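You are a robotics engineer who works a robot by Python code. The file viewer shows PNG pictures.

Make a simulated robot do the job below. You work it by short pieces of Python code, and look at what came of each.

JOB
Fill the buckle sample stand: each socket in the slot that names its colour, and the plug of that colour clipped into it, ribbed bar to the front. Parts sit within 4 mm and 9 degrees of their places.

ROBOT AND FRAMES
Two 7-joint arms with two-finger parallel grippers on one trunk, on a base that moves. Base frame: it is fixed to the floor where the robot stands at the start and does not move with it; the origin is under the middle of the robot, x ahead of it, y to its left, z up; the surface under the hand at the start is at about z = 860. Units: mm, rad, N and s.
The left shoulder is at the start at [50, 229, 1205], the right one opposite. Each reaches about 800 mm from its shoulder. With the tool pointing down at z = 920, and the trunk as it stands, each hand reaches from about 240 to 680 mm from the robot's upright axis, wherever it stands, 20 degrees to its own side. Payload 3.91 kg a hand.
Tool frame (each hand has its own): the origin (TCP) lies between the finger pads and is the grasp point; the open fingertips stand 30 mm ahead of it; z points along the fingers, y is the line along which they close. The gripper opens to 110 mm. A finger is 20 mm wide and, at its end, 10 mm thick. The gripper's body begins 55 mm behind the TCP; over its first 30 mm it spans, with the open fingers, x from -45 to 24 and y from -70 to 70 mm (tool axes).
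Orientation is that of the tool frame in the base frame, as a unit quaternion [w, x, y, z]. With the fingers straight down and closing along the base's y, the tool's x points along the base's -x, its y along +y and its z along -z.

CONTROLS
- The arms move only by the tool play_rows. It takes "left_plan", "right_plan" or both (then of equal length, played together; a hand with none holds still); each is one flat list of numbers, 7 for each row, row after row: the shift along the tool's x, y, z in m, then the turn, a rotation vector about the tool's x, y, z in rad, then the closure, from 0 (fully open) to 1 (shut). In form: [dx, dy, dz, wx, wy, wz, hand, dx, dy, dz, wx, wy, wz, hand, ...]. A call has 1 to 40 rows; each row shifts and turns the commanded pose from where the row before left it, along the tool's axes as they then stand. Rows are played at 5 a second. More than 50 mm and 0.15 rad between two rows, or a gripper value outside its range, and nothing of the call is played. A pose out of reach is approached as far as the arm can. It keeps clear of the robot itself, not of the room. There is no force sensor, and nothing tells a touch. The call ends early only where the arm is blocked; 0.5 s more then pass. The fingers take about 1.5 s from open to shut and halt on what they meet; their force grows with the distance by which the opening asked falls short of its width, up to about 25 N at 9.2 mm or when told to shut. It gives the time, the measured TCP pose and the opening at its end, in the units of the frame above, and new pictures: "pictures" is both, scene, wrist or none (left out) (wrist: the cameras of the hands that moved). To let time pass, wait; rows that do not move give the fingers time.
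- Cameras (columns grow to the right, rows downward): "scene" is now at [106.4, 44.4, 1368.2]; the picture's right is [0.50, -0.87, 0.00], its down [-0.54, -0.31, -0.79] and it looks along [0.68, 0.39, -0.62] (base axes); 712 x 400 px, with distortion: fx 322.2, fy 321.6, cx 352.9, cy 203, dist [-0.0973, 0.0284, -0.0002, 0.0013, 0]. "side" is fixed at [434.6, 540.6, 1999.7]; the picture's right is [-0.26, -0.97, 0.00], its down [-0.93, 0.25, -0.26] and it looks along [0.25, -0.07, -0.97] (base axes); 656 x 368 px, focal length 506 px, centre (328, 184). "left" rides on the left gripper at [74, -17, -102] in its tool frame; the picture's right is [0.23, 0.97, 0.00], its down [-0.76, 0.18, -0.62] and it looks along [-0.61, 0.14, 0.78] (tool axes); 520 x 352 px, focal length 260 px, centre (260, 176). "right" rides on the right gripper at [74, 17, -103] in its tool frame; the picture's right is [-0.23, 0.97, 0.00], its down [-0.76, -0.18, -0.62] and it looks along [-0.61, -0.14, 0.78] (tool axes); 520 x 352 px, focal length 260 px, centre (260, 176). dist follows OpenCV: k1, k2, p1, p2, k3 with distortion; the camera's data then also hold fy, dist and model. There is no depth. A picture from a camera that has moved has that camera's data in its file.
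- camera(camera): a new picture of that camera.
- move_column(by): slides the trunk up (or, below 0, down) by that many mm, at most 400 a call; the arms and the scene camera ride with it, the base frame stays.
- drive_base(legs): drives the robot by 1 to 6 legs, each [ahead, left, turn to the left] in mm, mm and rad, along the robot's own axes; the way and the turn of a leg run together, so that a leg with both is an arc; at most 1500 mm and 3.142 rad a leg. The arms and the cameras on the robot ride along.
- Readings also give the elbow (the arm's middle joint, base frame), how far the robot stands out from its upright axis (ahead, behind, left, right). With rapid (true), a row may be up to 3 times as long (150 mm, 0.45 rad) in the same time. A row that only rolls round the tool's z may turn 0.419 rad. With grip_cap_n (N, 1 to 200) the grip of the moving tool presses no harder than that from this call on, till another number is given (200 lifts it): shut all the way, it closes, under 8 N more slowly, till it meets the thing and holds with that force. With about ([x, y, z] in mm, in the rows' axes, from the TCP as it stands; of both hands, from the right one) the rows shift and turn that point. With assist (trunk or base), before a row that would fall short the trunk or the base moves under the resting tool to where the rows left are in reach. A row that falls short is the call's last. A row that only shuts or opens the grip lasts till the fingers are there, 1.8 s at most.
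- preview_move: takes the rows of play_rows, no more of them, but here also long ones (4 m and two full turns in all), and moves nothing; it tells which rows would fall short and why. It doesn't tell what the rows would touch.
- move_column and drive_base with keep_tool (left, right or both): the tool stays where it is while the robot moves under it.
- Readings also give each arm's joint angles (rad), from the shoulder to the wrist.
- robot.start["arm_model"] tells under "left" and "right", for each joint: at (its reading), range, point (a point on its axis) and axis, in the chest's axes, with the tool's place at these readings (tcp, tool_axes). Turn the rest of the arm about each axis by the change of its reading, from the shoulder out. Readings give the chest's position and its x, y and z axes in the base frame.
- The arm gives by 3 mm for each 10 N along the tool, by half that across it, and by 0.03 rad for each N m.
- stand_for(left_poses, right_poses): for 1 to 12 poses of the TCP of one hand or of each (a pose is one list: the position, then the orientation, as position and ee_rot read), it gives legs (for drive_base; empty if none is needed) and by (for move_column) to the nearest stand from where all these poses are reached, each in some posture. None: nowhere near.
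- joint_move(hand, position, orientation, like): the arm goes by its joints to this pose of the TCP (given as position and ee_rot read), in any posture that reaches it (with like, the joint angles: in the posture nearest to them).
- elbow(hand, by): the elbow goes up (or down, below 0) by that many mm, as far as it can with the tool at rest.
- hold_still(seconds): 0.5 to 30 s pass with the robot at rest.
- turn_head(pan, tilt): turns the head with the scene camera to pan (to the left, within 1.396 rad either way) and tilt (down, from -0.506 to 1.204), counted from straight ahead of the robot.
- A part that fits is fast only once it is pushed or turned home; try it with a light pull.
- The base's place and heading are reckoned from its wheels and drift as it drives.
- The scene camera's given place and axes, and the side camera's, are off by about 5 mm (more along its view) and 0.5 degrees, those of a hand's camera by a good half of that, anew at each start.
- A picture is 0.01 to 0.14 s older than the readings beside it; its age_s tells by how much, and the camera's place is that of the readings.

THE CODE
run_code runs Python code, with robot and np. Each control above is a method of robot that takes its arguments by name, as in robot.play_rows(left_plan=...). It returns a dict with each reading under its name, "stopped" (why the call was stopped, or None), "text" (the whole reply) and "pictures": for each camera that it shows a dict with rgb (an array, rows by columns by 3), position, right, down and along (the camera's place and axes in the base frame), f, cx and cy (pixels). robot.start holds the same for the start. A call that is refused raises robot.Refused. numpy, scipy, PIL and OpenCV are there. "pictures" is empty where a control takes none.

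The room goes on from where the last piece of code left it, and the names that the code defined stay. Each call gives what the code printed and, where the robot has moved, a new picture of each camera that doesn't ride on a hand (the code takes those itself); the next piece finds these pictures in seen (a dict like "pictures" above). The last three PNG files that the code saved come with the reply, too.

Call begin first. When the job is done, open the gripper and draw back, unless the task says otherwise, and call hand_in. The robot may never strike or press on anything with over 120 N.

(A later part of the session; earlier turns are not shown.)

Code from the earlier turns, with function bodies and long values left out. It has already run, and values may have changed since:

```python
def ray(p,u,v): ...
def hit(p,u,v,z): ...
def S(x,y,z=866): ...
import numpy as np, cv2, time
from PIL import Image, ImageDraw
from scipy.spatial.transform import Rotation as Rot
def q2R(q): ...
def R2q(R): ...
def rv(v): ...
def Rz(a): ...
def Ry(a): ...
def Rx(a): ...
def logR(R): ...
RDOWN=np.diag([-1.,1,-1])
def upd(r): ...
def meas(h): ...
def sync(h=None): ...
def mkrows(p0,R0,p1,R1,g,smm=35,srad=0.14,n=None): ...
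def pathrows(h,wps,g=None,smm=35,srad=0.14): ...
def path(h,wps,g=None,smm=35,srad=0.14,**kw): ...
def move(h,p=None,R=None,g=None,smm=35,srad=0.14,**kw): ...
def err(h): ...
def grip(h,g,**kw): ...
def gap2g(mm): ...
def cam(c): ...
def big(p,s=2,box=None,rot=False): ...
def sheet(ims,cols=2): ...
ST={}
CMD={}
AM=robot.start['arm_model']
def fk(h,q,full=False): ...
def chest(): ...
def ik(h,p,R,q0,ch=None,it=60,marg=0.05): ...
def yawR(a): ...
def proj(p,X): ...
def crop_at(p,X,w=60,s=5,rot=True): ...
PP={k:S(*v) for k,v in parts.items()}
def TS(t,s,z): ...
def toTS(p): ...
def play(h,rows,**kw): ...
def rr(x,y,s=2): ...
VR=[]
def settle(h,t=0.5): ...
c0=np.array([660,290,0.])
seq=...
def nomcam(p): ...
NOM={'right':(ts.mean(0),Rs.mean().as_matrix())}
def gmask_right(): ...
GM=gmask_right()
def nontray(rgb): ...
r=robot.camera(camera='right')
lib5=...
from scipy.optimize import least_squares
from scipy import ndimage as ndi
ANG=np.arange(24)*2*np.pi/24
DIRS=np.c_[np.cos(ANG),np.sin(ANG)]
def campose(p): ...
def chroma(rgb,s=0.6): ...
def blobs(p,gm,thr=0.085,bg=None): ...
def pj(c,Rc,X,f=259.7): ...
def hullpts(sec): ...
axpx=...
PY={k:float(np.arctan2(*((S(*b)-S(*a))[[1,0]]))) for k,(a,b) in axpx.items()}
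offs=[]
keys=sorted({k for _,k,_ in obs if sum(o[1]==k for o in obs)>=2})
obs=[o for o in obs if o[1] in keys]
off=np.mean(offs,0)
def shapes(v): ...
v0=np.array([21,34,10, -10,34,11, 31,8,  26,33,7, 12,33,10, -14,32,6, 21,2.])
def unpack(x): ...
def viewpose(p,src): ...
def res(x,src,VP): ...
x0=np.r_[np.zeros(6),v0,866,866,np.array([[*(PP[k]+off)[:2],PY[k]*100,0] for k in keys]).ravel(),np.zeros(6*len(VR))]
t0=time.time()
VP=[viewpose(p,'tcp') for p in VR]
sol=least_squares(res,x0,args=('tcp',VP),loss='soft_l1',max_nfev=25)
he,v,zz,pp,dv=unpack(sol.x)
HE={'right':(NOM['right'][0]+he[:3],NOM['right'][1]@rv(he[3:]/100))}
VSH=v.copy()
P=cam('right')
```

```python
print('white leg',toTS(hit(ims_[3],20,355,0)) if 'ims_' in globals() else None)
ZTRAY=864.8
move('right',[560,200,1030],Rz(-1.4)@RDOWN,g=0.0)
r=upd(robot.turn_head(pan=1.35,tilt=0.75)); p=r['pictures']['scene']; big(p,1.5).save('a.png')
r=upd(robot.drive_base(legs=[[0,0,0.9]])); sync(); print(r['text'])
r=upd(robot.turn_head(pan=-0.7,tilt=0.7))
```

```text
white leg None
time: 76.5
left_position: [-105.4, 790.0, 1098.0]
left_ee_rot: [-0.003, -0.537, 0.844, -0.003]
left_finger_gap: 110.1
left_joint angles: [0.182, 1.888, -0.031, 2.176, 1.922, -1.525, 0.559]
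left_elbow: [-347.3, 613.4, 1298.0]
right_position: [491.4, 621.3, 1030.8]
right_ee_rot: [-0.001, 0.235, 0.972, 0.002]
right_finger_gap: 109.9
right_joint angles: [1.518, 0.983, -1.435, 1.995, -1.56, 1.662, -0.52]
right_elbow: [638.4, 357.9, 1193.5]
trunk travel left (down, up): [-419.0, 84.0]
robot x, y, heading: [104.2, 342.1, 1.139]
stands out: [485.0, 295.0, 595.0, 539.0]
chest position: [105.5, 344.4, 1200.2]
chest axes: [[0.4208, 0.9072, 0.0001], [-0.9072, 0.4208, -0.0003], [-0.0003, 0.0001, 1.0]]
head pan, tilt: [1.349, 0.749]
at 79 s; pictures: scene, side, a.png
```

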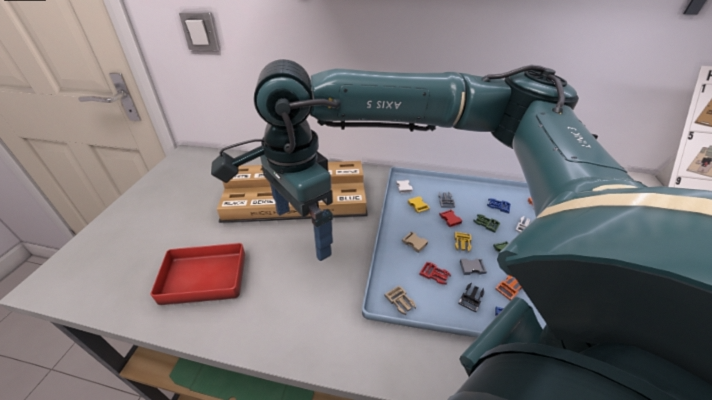

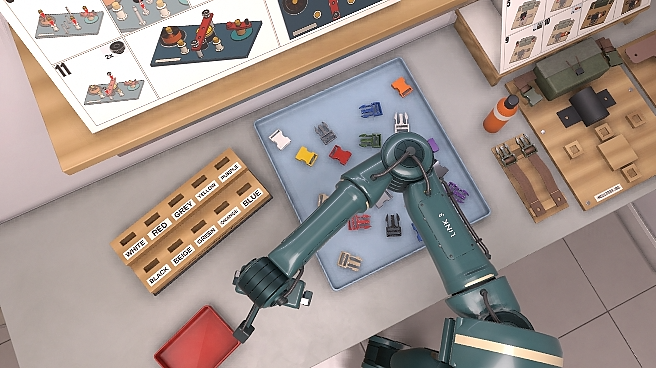

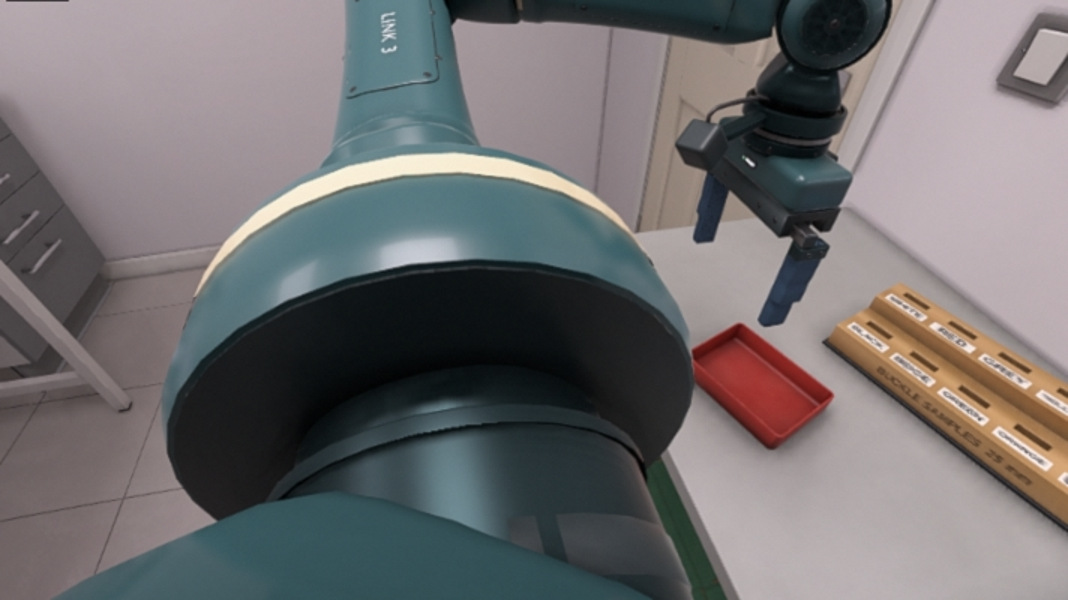

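```python
lib6=r'''
def calcam(p,h):
    # camera pose from the mean of both readings, with the calibrated mounting
    c,Rc=campose(p); Rt=Rc@NOM[h][1].T; pt=c-Rt@NOM[h][0]
    if 'tcp' in p: pt=0.5*(pt+p['tcp'][0])
    q=dict(p); c=pt+Rt@HE[h][0]; Rc=Rt@HE[h][1]
    q.update(position=c,right=Rc[:,0],down=Rc[:,1],along=Rc[:,2],tool=(pt,Rt)); return q
def look(h):
    p=cam(h); p['cmd']=CMD[h]; p['gap']=ST[h+'_finger_gap']; q=calcam(p,h); q['raw']=p; return q
def ortho(p,O,ex,ey,w,hh,s=8):
    # picture of the plane through O; ex to the right, ey up; w,hh half sizes in mm
    xs=(np.arange(int(2*w*s))+0.5)/s-w; ys=hh-(np.arange(int(2*hh*s))+0.5)/s
    X=np.array(O,float)+xs[None,:,None]*np.array(ex)+ys[:,None,None]*np.array(ey)
    uv=(proj(p,X)-0.5).astype(np.float32)
    return cv2.remap(p['rgb'],uv[...,0],uv[...,1],cv2.INTER_CUBIC)
def gridim(a,w,hh,s=8,step=5,col=(0,255,255)):
    im=Image.fromarray(a); d=ImageDraw.Draw(im)
    for x in np.arange(-(w//step)*step,w+0.1,step):
        for y in np.arange(-(hh//step)*step,hh+0.1,step):
            u=(x+w)*s;v=(hh-y)*s; r=2 if (x==0 or y==0) else 1
            d.ellipse([u-r,v-r,u+r,v+r],fill=col)
    return im
def fitpart(p,b,k,phi0,zc):
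    sh=shapes(VSH)[k[0]]; c,Rc=campose(p); X=hit(p,*b['c'],zc)
    f=lambda q: np.r_[(pj(c,Rc,sh@Rz(q[2]/30).T+[q[0],q[1],zc])@DIRS.T).max(0)+q[3]-b['sup'],q[3]/1.0]
    s=least_squares(f,[X[0],X[1],phi0*30,0],loss='soft_l1')
    return np.array([s.x[0],s.x[1],zc]),s.x[2]/30,np.std(s.fun)
ZC={'s':4.8,'p':2.4}
def findpart(p,k,gm,zf,tol=25,bg=None):
    best=None
    for b in blobs(p,gm,bg=bg):
        d=np.linalg.norm((hit(p,*b['c'],zf+4)-PP[k])[:2])
        if d<tol and (best is None or d<best[0]): best=(d,b)
    if best is None: return None
    return fitpart(p,best[1],k,PY[k],zf+ZC[k[0]])
def axes(phi): return np.array([np.cos(phi),np.sin(phi),0]),np.array([np.sin(phi),-np.cos(phi),0])
def partview(p,X,phi,w=30,hh=35,s=7,dz=4):
    a,r_=axes(phi); return gridim(ortho(p,X+[0,0,dz],r_,a,w,hh,s),w,hh,s)
def yawpath(wps,h='right',g=None,smm=35):
    out=[]; p0=CMD[h][0]; y0=PSI[h]
    for wp in wps:
        p,y=wp[:2]; p=p0 if p is None else np.array(p,float); y=y0 if y is None else y
        n=max(1,int(np.ceil(abs(y-y0)/1.5)))
        for i in range(1,n+1): out.append((p0+(p-p0)*i/n,yawR(y0+(y-y0)*i/n),wp[2] if len(wp)>2 else smm))
        p0,y0=p,y
    PSI[h]=y0
    return path(h,out,g=g)
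'''
open('lib6.py','w').write(lib6); exec(lib6)
PSI={'right':-0.47}
for k in PP: PP[k]=PP[k]+[-8,-8,0]
yawpath([([780,430,1000],-0.3)]); A=look('right'); print(ST['right_joint angles'])
yawpath([([840,270,1000],-0.3)]); B=look('right'); print(ST['right_joint angles'])
for p in(A,B):
    for k in PP:
        o=findpart(p,k,GM,ZTRAY,30)
        if o: print(k,o[0]-PP[k],round(o[1]-PY[k],3),round(o[2],2))
sheet([big(A,1.6,rot=True),big(B,1.6,rot=True)]).save('a.png')
```

```text
[1.337, 1.593, -1.381, 1.538, -1.562, 1.524, -1.761]
[1.332, 1.838, -1.436, 1.328, -1.482, 1.489, -2.213]
s_white [-9.558 20.676  3.6  ] 0.031 0.45
s_yellow [-8.2   18.181  3.6  ] 0.059 0.31
s_red [-3.255 19.495  3.6  ] 0.049 0.3
s_purple [ 4.581 20.501  3.6  ] 0.072 0.34
s_green [ 0.945 18.984  3.6  ] 0.02 0.28
p_grey [-3.607 22.007  1.2  ] 0.106 0.33
p_blue [-0.179 23.298  1.2  ] 0.087 0.25
p_green [-0.363 19.201  1.2  ] 0.021 0.34
s_orange [ 3.097 23.883  3.6  ] -0.012 0.25
p_blue [ 1.07  21.949  1.2  ] 0.086 0.32
p_white [ 4.533 21.575  1.2  ] 0.108 0.38
at 83 s; pictures: scene, side, a.png
```

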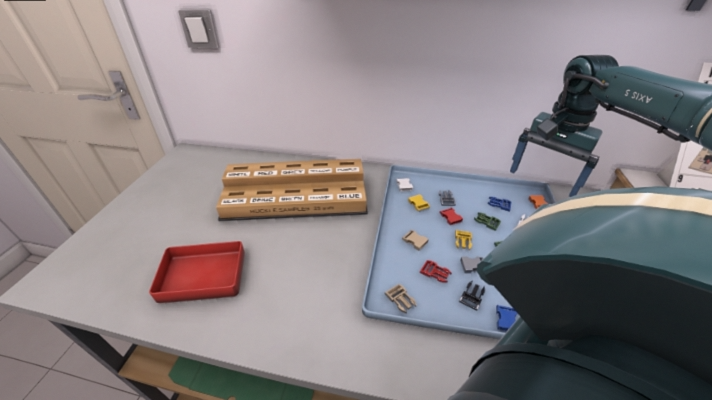

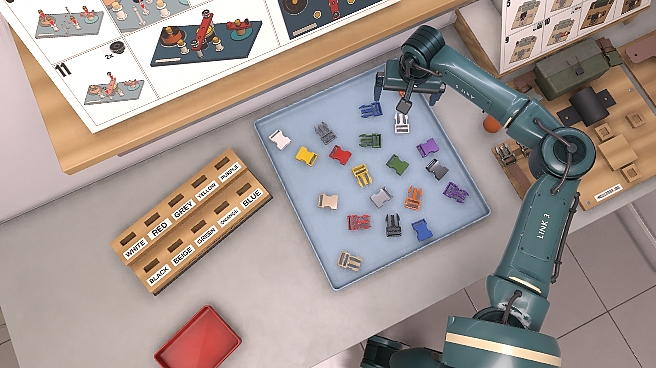

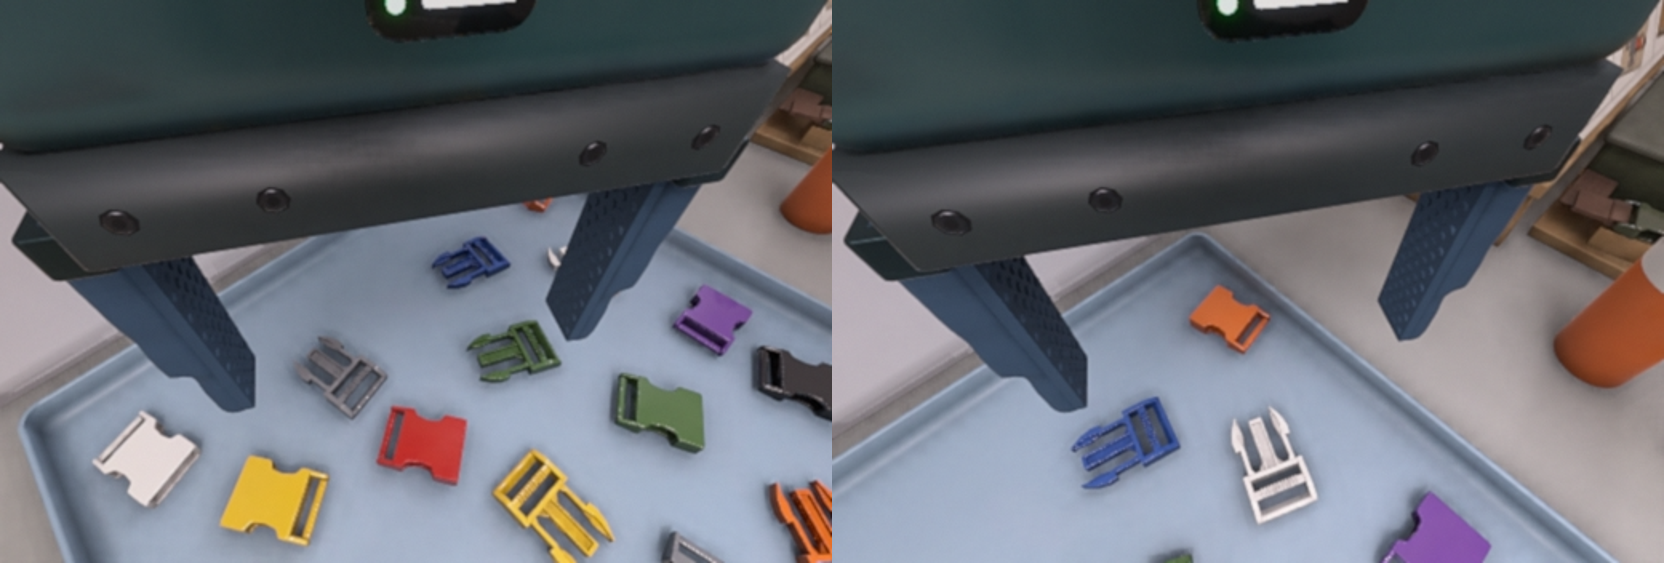

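```python
def rigid2(Aa,Bb):
    Aa=np.array(Aa)[:,:2];Bb=np.array(Bb)[:,:2];a=Aa.mean(0);b=Bb.mean(0);H=(Aa-a).T@(Bb-b)
    th=np.arctan2(H[0,1]-H[1,0],H[0,0]+H[1,1]); R=Rz(th); t=np.r_[b,0]-R@np.r_[a,0]; return th,R,t
fo={}
for p in(A,B):
    for k in PP:
        o=findpart(p,k,GM,ZTRAY,30)
        if o: fo[k]=o
th,Rr,tr=rigid2([PP[k] for k in fo],[fo[k][0] for k in fo]); print(th,tr)
for k in PP:
    if k in fo: PP[k],PY[k]=fo[k][:2]
    else: PP[k]=Rr@PP[k]+tr; PY[k]+=th
def W1(X): return Rr@(np.array(X,float)+[-8,-8,0])+tr   # side camera frame -> present frame
d=ray(P_side,90+1692/4,40+240/4); o=P_side['position']; tt=((np.array([766,44])-o[:2])@d[:2])/(d[:2]@d[:2]); print('bottle top',o+d*tt, W1([766,44,0]),ST['right_elbow'])
ims=[]
for k in ['s_red','p_green']:
    X=PP[k]; psi=[y for y in PY[k]+np.pi*np.arange(-3,3) if -3.7<y<-0.2][-1]
    a,_=axes(psi)
    yawpath([(X+[0,0,100],psi)])
    move('right',X+a*45+[0,0,50],Rz(psi)@Ry(0.35)@RDOWN); P=look('right'); print(psi,ST['right_joint angles'],ST['right_elbow'])
    o=findpart(P,k,GM,ZTRAY); print(k,o,P['position']-X)
    ims.append(partview(P,o[0],o[1],25,32,14,dz=3))
    yawpath([(X+[0,0,100],psi)])
sheet(ims).save('a.png')
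```

```text
0.03902371270189335 [ 13.035 -10.822   0.   ]
bottle top [ 768.451   45.653 1006.815] [769.053  54.723   0.   ] [587.9, 110.2, 1210.2]
-2.3198239334310045 [1.124, 1.868, -1.573, 1.913, -1.758, 0.799, 0.461] [582.9, 108.4, 1229.6]
s_red (array([776.442, 428.386, 869.6  ]), np.float64(-2.3298498011322253), np.float64(0.4003993992642177)) [  5.252 -15.984 170.069]
-1.8076954064206596 [1.272, 1.963, -1.785, 1.606, -1.187, 0.803, -0.766] [559.9, 81.2, 1235.5]
p_green (array([796.984, 351.404, 867.2  ]), np.float64(-1.8037053112458505), np.float64(0.3196591123313552)) [ 13.226 -12.513 170.168]
at 93 s; pictures: scene, side, a.png
```

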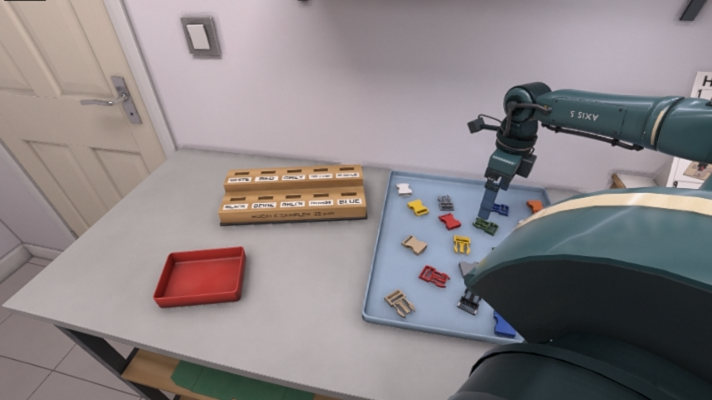

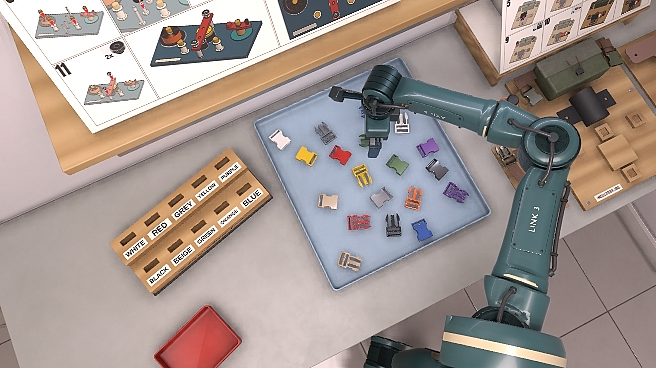

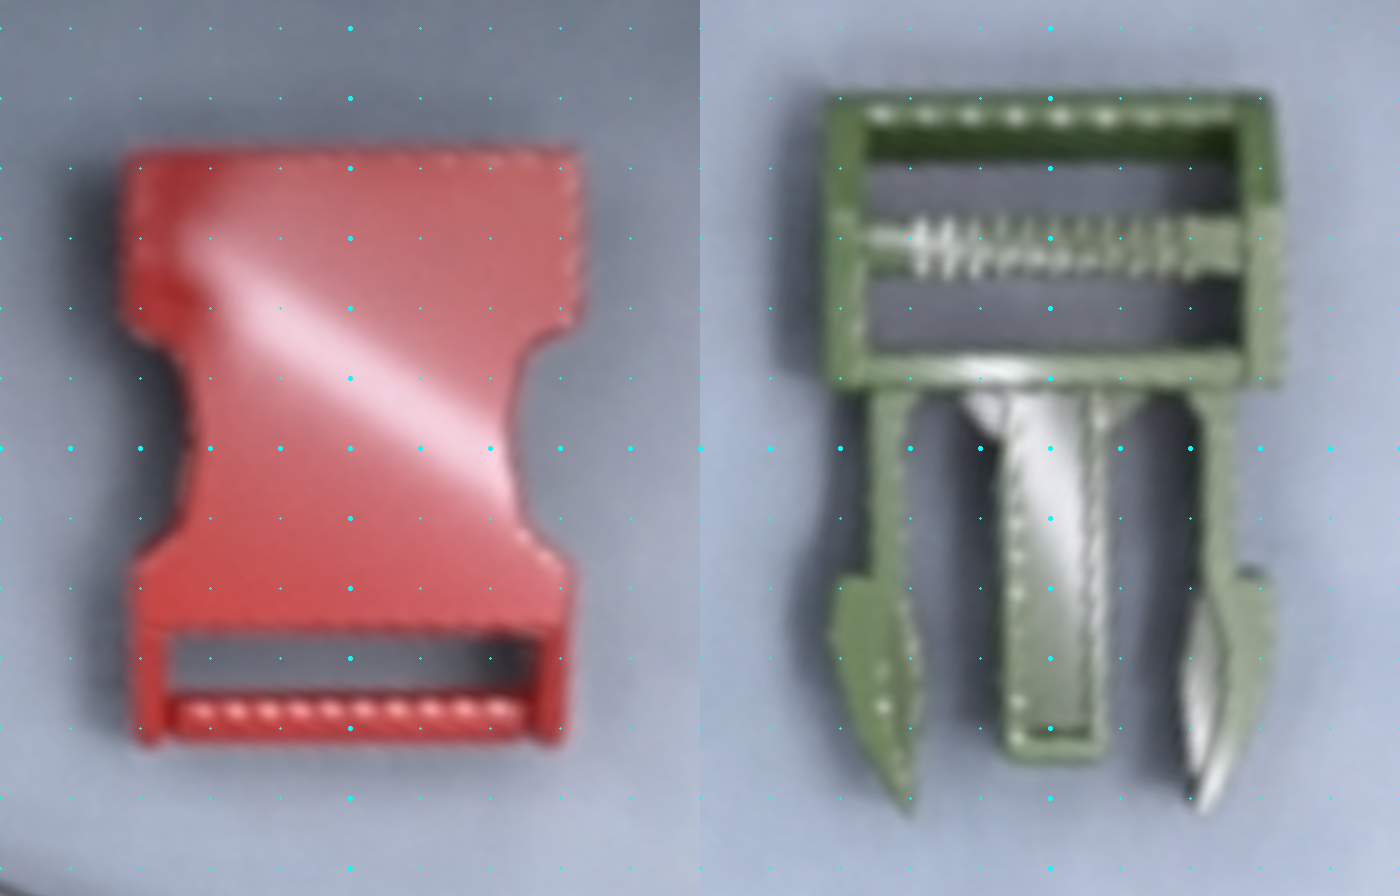

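```python
def tiltR(eta,al): return Rz(eta)@Ry(-al)@Rz(np.pi)@RDOWN
ch2=(TS(227,316,1205),Rz(0.193))
def ikscan(h,p,R,ch,n=40):
    sols=[];rg=np.array(AM[h]['range']); rng=np.random.default_rng(0)
    for i in range(n):
        q0=np.array([1.2,1.0,-1.0,1.5,1.5,-1.2,-2.5])+rng.normal(0,0.6,7)
        q,ok=ik(h,p,R,q0,ch)
        if ok:
            pts=fk(h,q,True)[2]; sols.append((np.min(np.minimum(q-rg[:,0],rg[:,1]-q)),q,pts[3]))
    sols.sort(key=lambda s:-s[0]); return sols
for nm,t,s,z,eta in [('st',550,455,888,0),('st',550,530,888,0),('st',620,530,888,0),('st',755,455,888,0),('st',755,530,888,0),('white',860,758,960,.272),('purple',930,509,960,.272),('purple',930,509,1020,.272),('black',790,738,930,.272),('blue',860,489,930,.272)]:
    R=tiltR(0.193+eta,np.pi/4); p=TS(t,s,z)-np.array([*(R[:2,2]*30),0])
    so=ikscan('left',p,R,ch2,15); print(nm,t,s,len(so),so[0] if so else None)
far=['s_white','s_yellow','s_red','p_grey','p_green','p_blue','p_white','s_orange']
ims=[]
for k in far:
    p=B if k in('s_orange','p_white','p_blue') else A
    a,r_=axes(PY[k]); im=Image.fromarray(ortho(p,PP[k],r_,a,60,60,3.4)); d=ImageDraw.Draw(im)
    for sg in(-1,1):
        xs=sorted([(60+sg*22)*3.4,(60+sg*32)*3.4]); d.rectangle([xs[0],(60-24)*3.4,xs[1],(60-4)*3.4],outline=(255,0,255))
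    ims.append(im)
sheet(ims,4).save('a.png')
```

```text
st 550 455 0 None
st 550 530 0 None
st 620 530 15 (np.float64(0.12655582246222075), array([ 1.359,  1.009, -2.189,  2.387,  0.031, -1.28 , -1.266]), array([222.376, 482.788, -48.894]))
st 755 455 15 (np.float64(0.5875670098056331), array([ 1.321,  0.669, -1.892,  1.926,  0.35 , -1.169, -1.449]), array([295.405, 406.5  , -69.159]))
st 755 530 15 (np.float64(0.5440594010012385), array([ 1.073,  0.921, -1.593,  1.969,  0.31 , -1.065, -1.711]), array([228.545, 463.815, -97.45 ]))
white 860 758 15 (np.float64(0.8509169122349571), array([ 1.422,  1.085, -1.715,  1.475,  0.828, -0.756, -2.08 ]), array([209.951, 493.972, -26.808]))
purple 930 509 15 (np.float64(0.8566861333659075), array([ 1.314,  0.455, -1.502,  1.235,  0.617, -1.128, -1.865]), array([328.153, 347.443, -71.521]))
purple 930 509 15 (np.float64(0.8538517907419569), array([ 1.516,  0.479, -1.646,  1.29 ,  0.797, -1.153, -1.847]), array([333.795, 354.208, -17.216]))
black 790 738 15 (np.float64(0.745018761246474), array([ 1.032,  1.23 , -1.363,  1.768,  0.587, -0.868, -1.951]), array([156.912, 514.636, -59.121]))
blue 860 489 15 (np.float64(0.7810201784723181), array([ 1.406,  0.53 , -1.785,  1.541,  0.599, -1.185, -1.527]), array([322.947, 368.808, -49.665]))
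at 93 s; pictures: a.png
```

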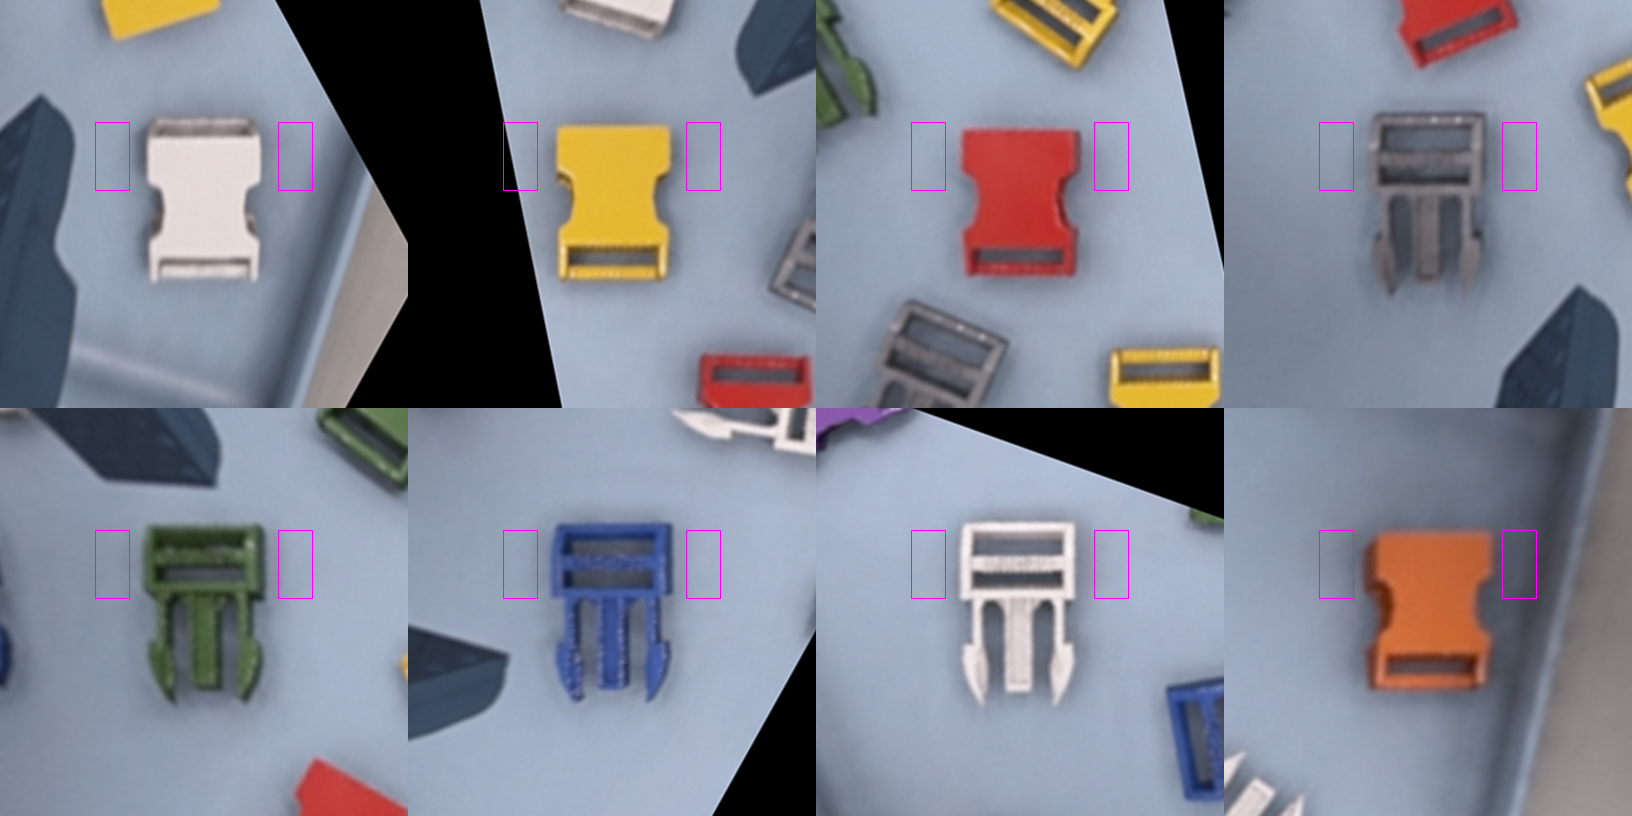

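```python
def touch(h,p,z0,z1,R=None,lim=2.0):
    log=[]
    move(h,[p[0],p[1],z0+8],R)
    for z in np.arange(z0,z1,-1.0):
        move(h,[p[0],p[1],z],None); e=err(h)[0]; log.append((z,round(z+e[2],1)))
        if e[2]>lim and len(log)>1 and log[-2][1]-log[-2][0]>0.8: break
    move(h,[p[0],p[1],z0+30],None)
    return [(float(a),float(b)) for a,b in log]
X=W1(TS(700,497,0)); print(X)
yawpath([([X[0],X[1],980],-1.5)],g=1.0)
print(touch('right',X,897,885))
yawpath([([X[0],X[1],990],-1.5)],g=0.0)
P=look('right'); big(P,2,rot=True).save('a.png'); print(ST['right_joint angles'])
```

```text
[572.311 625.517   0.   ]
[(897.0, 898.1), (896.0, 896.7), (895.0, 896.6), (894.0, 895.0), (893.0, 892.4), (892.0, 892.0), (891.0, 891.7), (890.0, 890.0), (889.0, 890.0), (888.0, 890.0), (887.0, 890.0)]
[1.293, 1.058, -1.306, 1.805, -1.696, 1.621, 0.22]
at 103 s; pictures: scene, side, a.png
```

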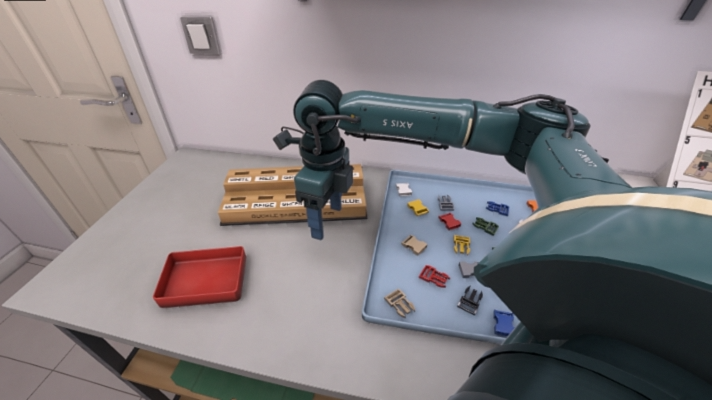

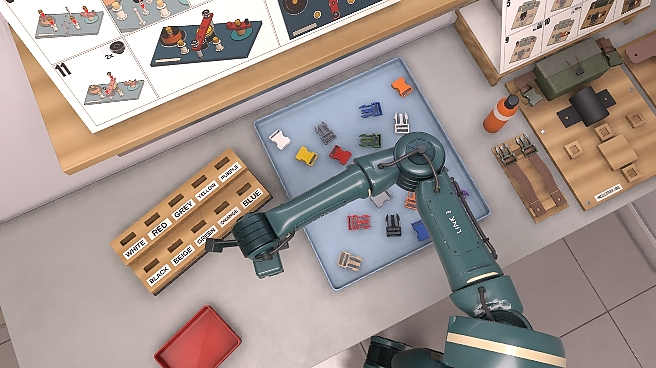

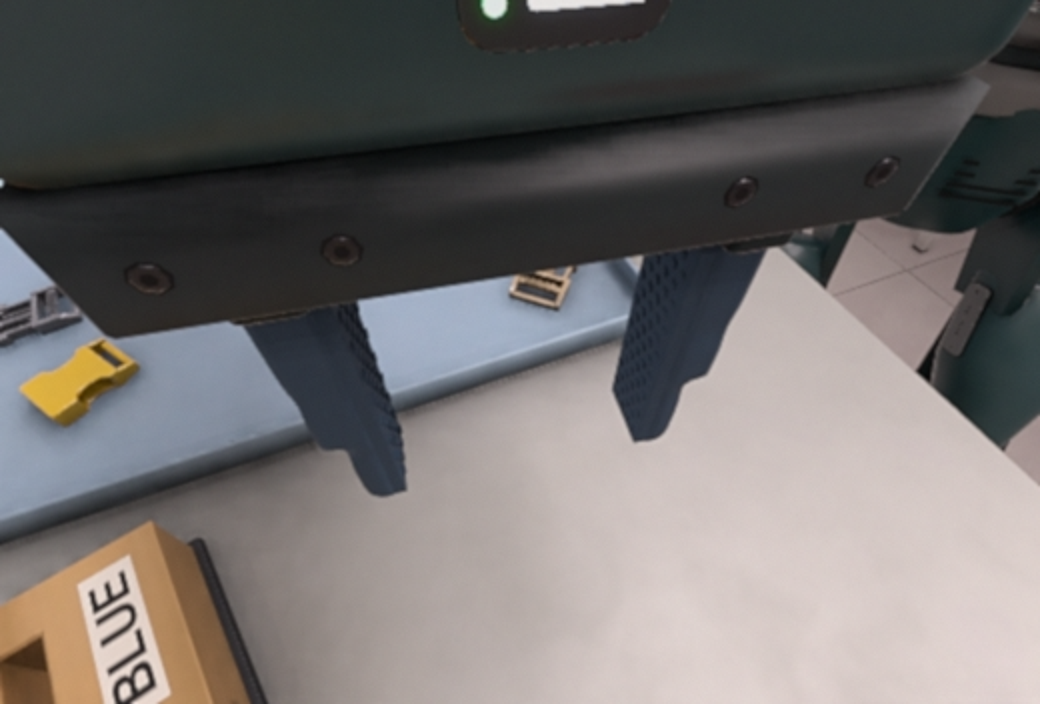

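```python
lib7=r'''
ZT=860.0
GO={'s':13.0,'p':14.5}
def choose_psi(k,lo=-3.75,hi=-0.1):
    c=[y for y in PY[k]+np.pi*np.arange(-4,4) if lo<=y<=hi]
    return min(c,key=lambda y:abs(y-(lo+hi)/2))
HOLD={}
def rpick(k,psi=None,gap=45,go=None,dy=0.0,zf=None,zt=985):
    zf=ZTRAY if zf is None else zf
    if psi is None: psi=choose_psi(k)
    go=GO[k[0]] if go is None else go
    X=PP[k]; a,_=axes(PY[k]); G=X+a*go; p=CMD['right'][0]
    yawpath([([p[0],p[1],max(p[2],zt-25)],None),([G[0],G[1],zt-25],psi),([G[0],G[1],932],psi)],g=0.0)
    if ST['right_finger_gap']<105: grip('right',0.0)
    P=look('right'); o=findpart(P,k,GM,zf,20)
    if o is None or o[2]>0.9: big(P,2,rot=True).save('a.png'); raise RuntimeError('part not found %s'%(o,))
    psi+=o[1]-PY[k]; d0=o[0]-PP[k]; PP[k],PY[k]=o[:2]
    a,r_=axes(PY[k]); G=PP[k]+a*go+r_*dy
    grip('right',gap2g(gap))
    yawpath([([G[0],G[1],zf+48],psi,15)]); e=err('right')[0]
    yawpath([([G[0],G[1],zf+31.7],psi,6)]); e2=err('right')[0]
    if e2[2]>2.2: yawpath([([G[0],G[1],zf+60],psi,15)]); raise RuntimeError('landed on something %s'%e2)
    P1=look('right')
    grip('right',1.0)
    yawpath([([G[0],G[1],zf+50],psi,10),([G[0],G[1],955],psi)])
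    HOLD.update(k=k,flip=round((psi-PY[k])/np.pi)%2,go=go)
    print(k,'shift',d0[:2],'fit',round(o[2],2),'psi',round(psi,2),'err',e2,'gap',ST['right_finger_gap'],'q',ST['right_joint angles'])
    return P,P1,look('right')
def rplace(X,eta,zf=None,lo=-3.75,hi=0.6):
    zf=ZT if zf is None else zf
    k=HOLD['k']; phi=eta+np.pi
    psi=[y for y in phi+HOLD['flip']*np.pi+2*np.pi*np.arange(-3,3) if lo<=y<=hi][0]
    G=np.array(X,float)+axes(phi)[0]*HOLD['go']
    yawpath([([G[0],G[1],960],psi),([G[0],G[1],zf+45],psi),([G[0],G[1],zf+31.9],psi,5)]); e=err('right')[0]
    grip('right',gap2g(45))
    yawpath([([G[0],G[1],zf+50],psi,8),([G[0],G[1],935],psi)])
    PP[k]=np.array([X[0],X[1],zf+ZC[k[0]]]); PY[k]=phi
    print('placed',k,e,ST['right_joint angles'])
    return look('right')
'''
open('lib7.py','w').write(lib7); exec(lib7)
Ps=rpick('s_red')
sheet([big(p,2.5,(130,30,390,230),rot=True) for p in Ps],3).save('a.png')
```

```text
s_red shift [ 0.751 -0.163] fit 0.32 psi -2.33 err [ 0.463  1.056 -1.2  ] gap 32.2 q [1.045, 1.62, -1.271, 1.583, -1.55, 1.349, 0.29]
at 111 s; pictures: scene, side, a.png
```

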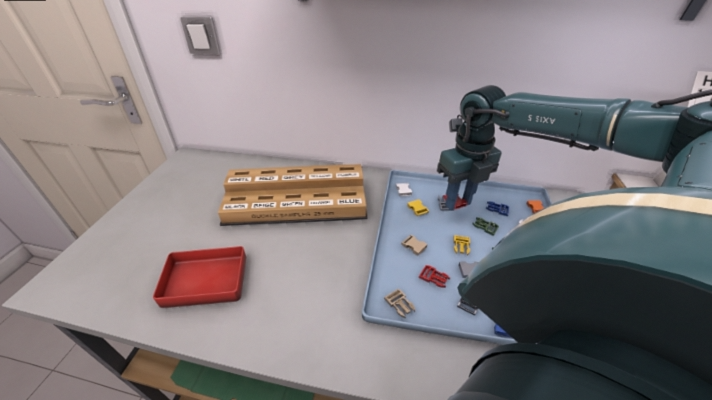

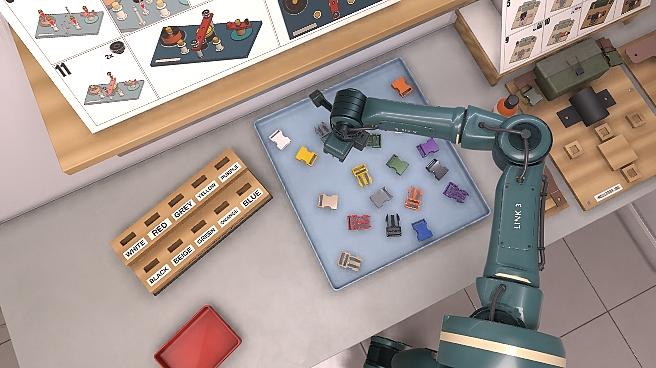

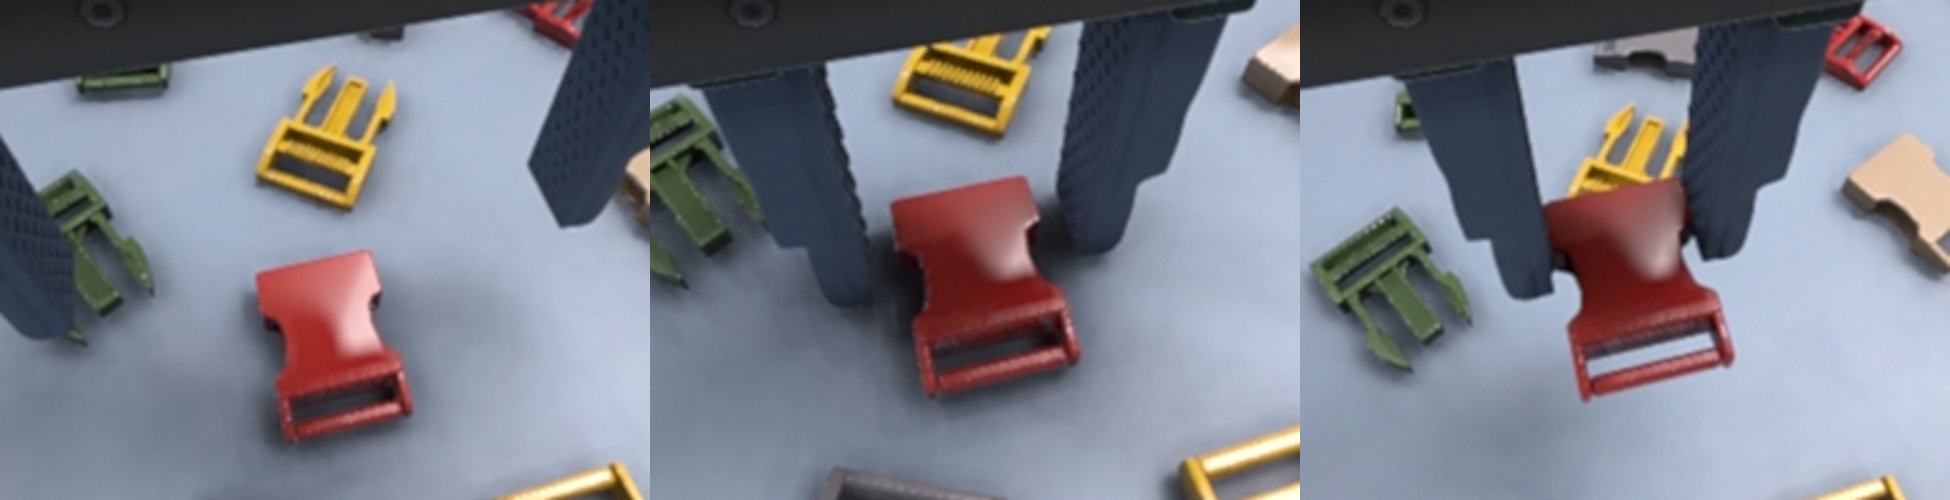

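```python
ETA1=0.193+th
Q=rplace(W1(TS(760,535,0)),ETA1)
Ps=rpick('s_yellow')
Q2=rplace(W1(TS(760,460,0)),ETA1)
sheet([big(p,2,(110,10,410,230),rot=True) for p in [Q,*Ps,Q2]],3).save('a.png')
```

```text
placed s_red [-0.314 -0.707  0.9  ] [1.176, 0.895, -1.25, 1.487, -1.812, 1.557, 1.459]
s_yellow shift [ 0.279 -0.35 ] fit 0.51 psi -2.31 err [ 0.465 -0.057  0.2  ] gap 32.2 q [1.121, 1.279, -1.183, 1.25, -1.676, 1.487, 0.257]
placed s_yellow [0.74  1.584 1.3  ] [1.127, 1.133, -1.25, 1.695, -1.763, 1.51, -1.696]
at 131 s; pictures: scene, side, a.png
```

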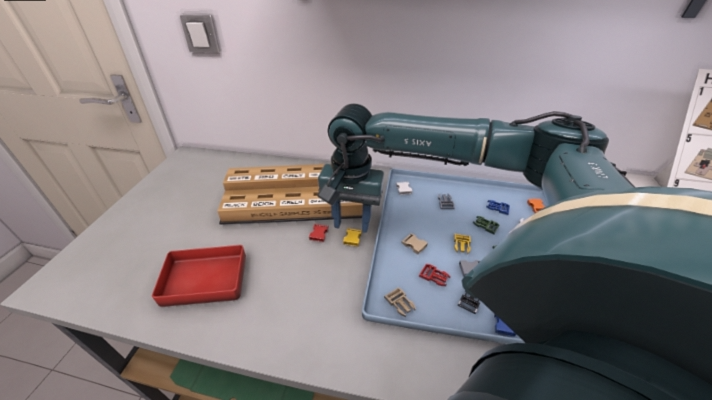

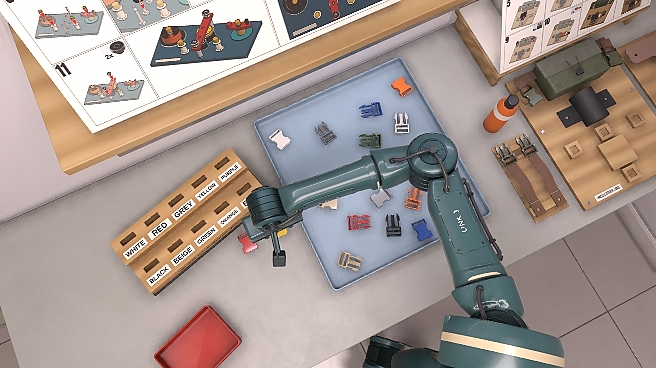

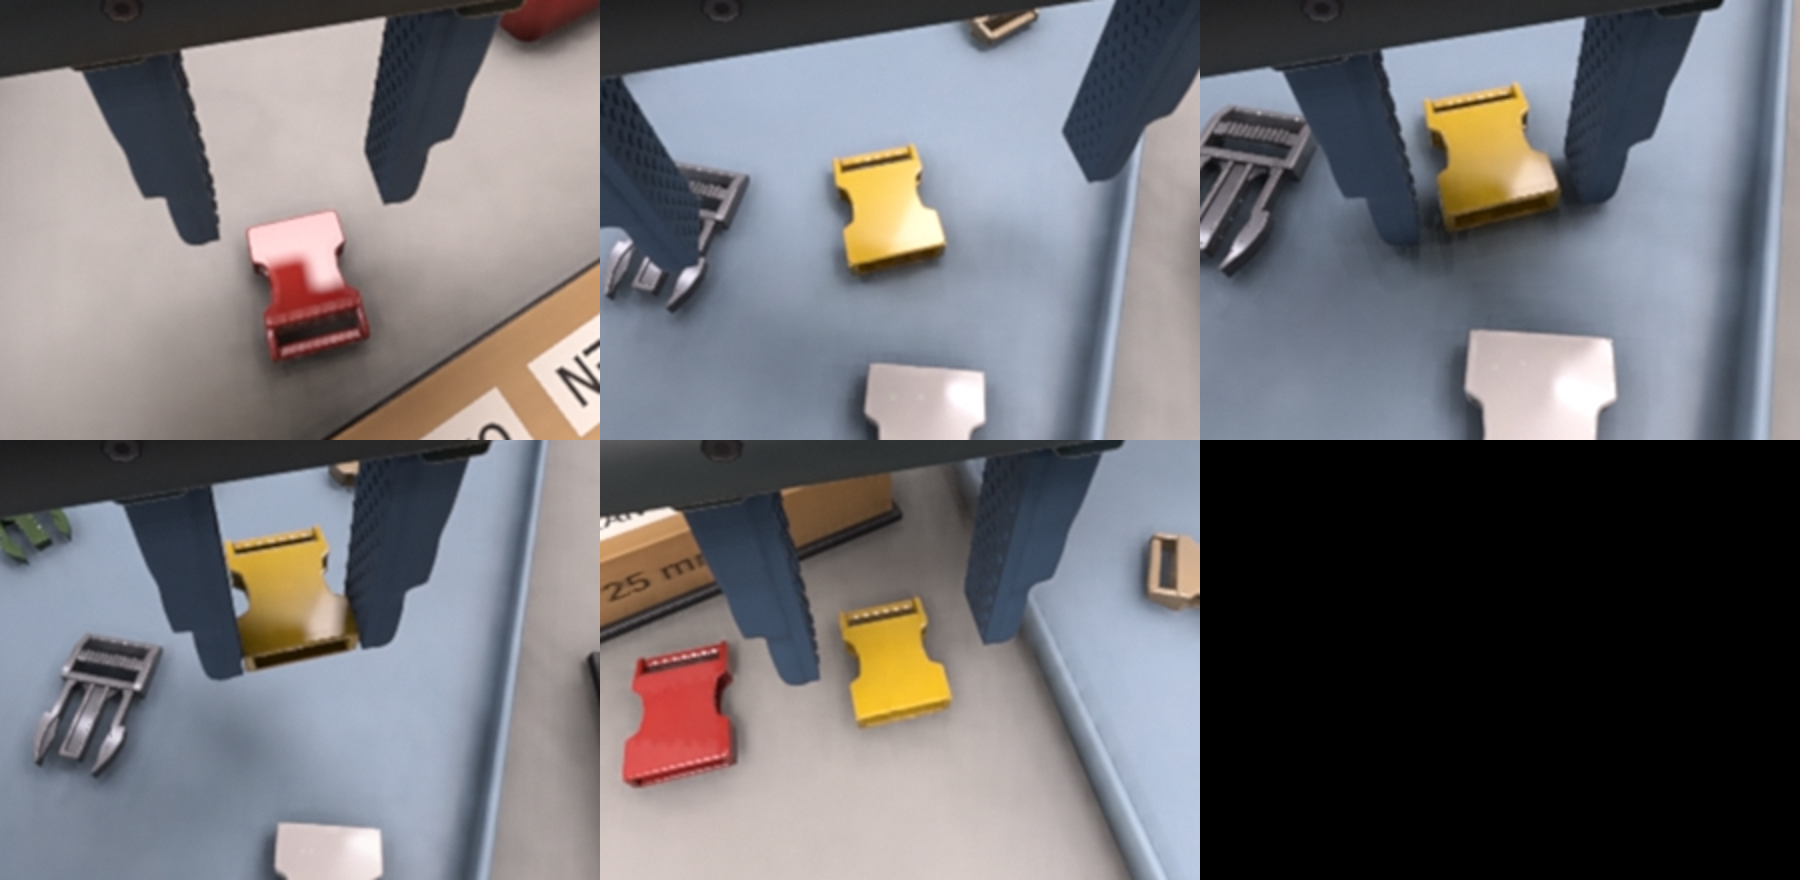

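```python
print(PY['s_white'],PY['p_grey'])
Ps=rpick('s_white',psi=choose_psi('s_white',0,1.0))
Q=rplace(W1(TS(700,535,0)),ETA1)
Ps2=rpick('p_grey',psi=choose_psi('p_grey',0,1.0))
sheet([big(p,2,(110,10,410,230),rot=True) for p in [*Ps[1:],Q,*Ps2]],3).save('a.png')
```

```text
-2.599521520161264 -2.7291110138114685
s_white shift [0.519 0.478] fit 0.52 psi 0.54 err [ 1.301  1.941 -1.   ] gap 32.4 q [1.234, 1.075, -1.189, 0.901, -1.74, 1.541, -2.749]
placed s_white [1.278 1.69  1.1  ] [1.157, 0.906, -1.258, 1.693, -1.82, 1.585, -1.494]
p_grey shift [0.082 0.295] fit 0.29 psi 0.41 err [ 1.568  0.054 -0.3  ] gap 32.0 q [1.052, 1.431, -1.162, 1.253, -1.604, 1.452, -2.601]
at 152 s; pictures: scene, side, a.png
```

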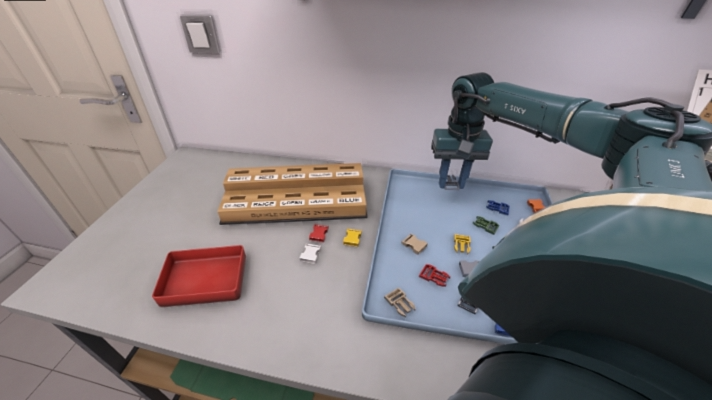

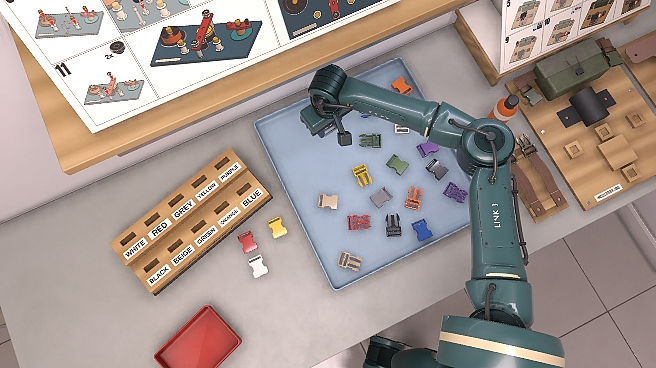

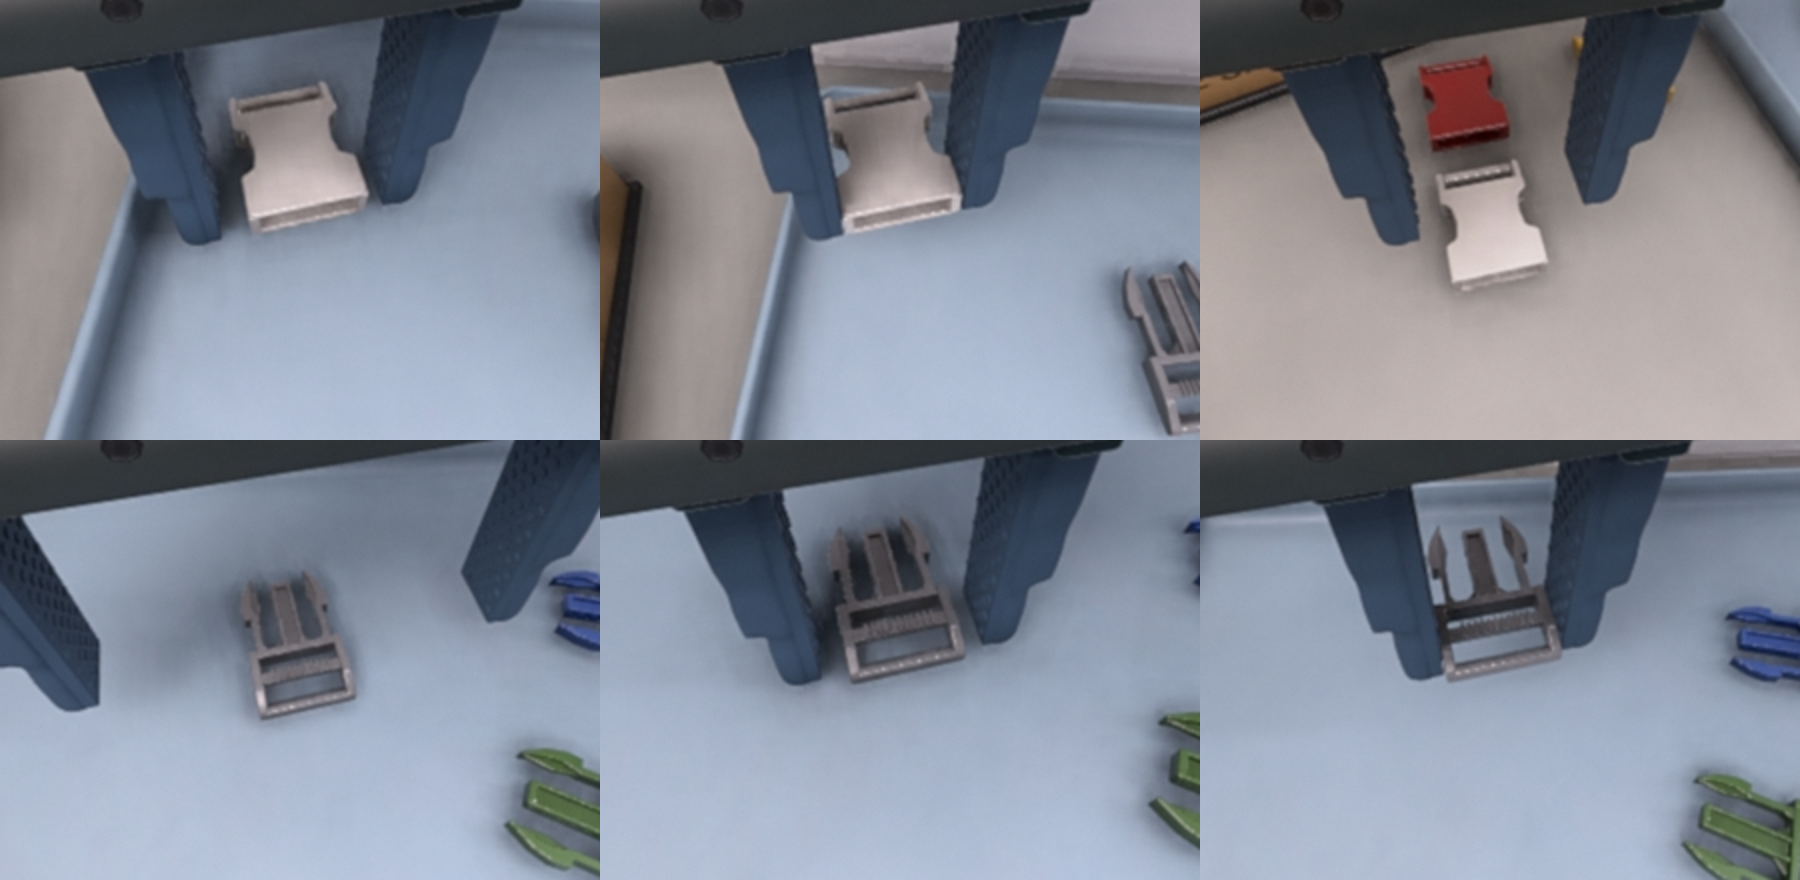

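```python
Q=rplace(W1(TS(700,460,0)),ETA1)
Ps=rpick('p_blue')
Q2=rplace(W1(TS(636,535,0)),ETA1)
sheet([big(p,2,(110,10,410,230),rot=True) for p in [Q,*Ps,Q2]],3).save('a.png')
print(PP['s_orange'],PY['s_orange'])
```

```text
placed p_grey [1.692 4.125 1.2  ] [1.107, 1.15, -1.269, 1.911, -1.78, 1.511, -1.501]
p_blue shift [-1.162 -0.408] fit 0.29 psi -1.59 err [ 0.324  1.715 -1.4  ] gap 32.5 q [0.911, 1.628, -1.185, 1.11, -1.415, 1.346, -0.949]
placed p_blue [ 2.123  2.652 -0.4  ] [1.04, 0.853, -1.154, 1.88, -1.894, 1.67, 1.848]
[912.63  241.901 869.6  ] 0.45115223295945195
at 172 s; pictures: scene, side, a.png
```

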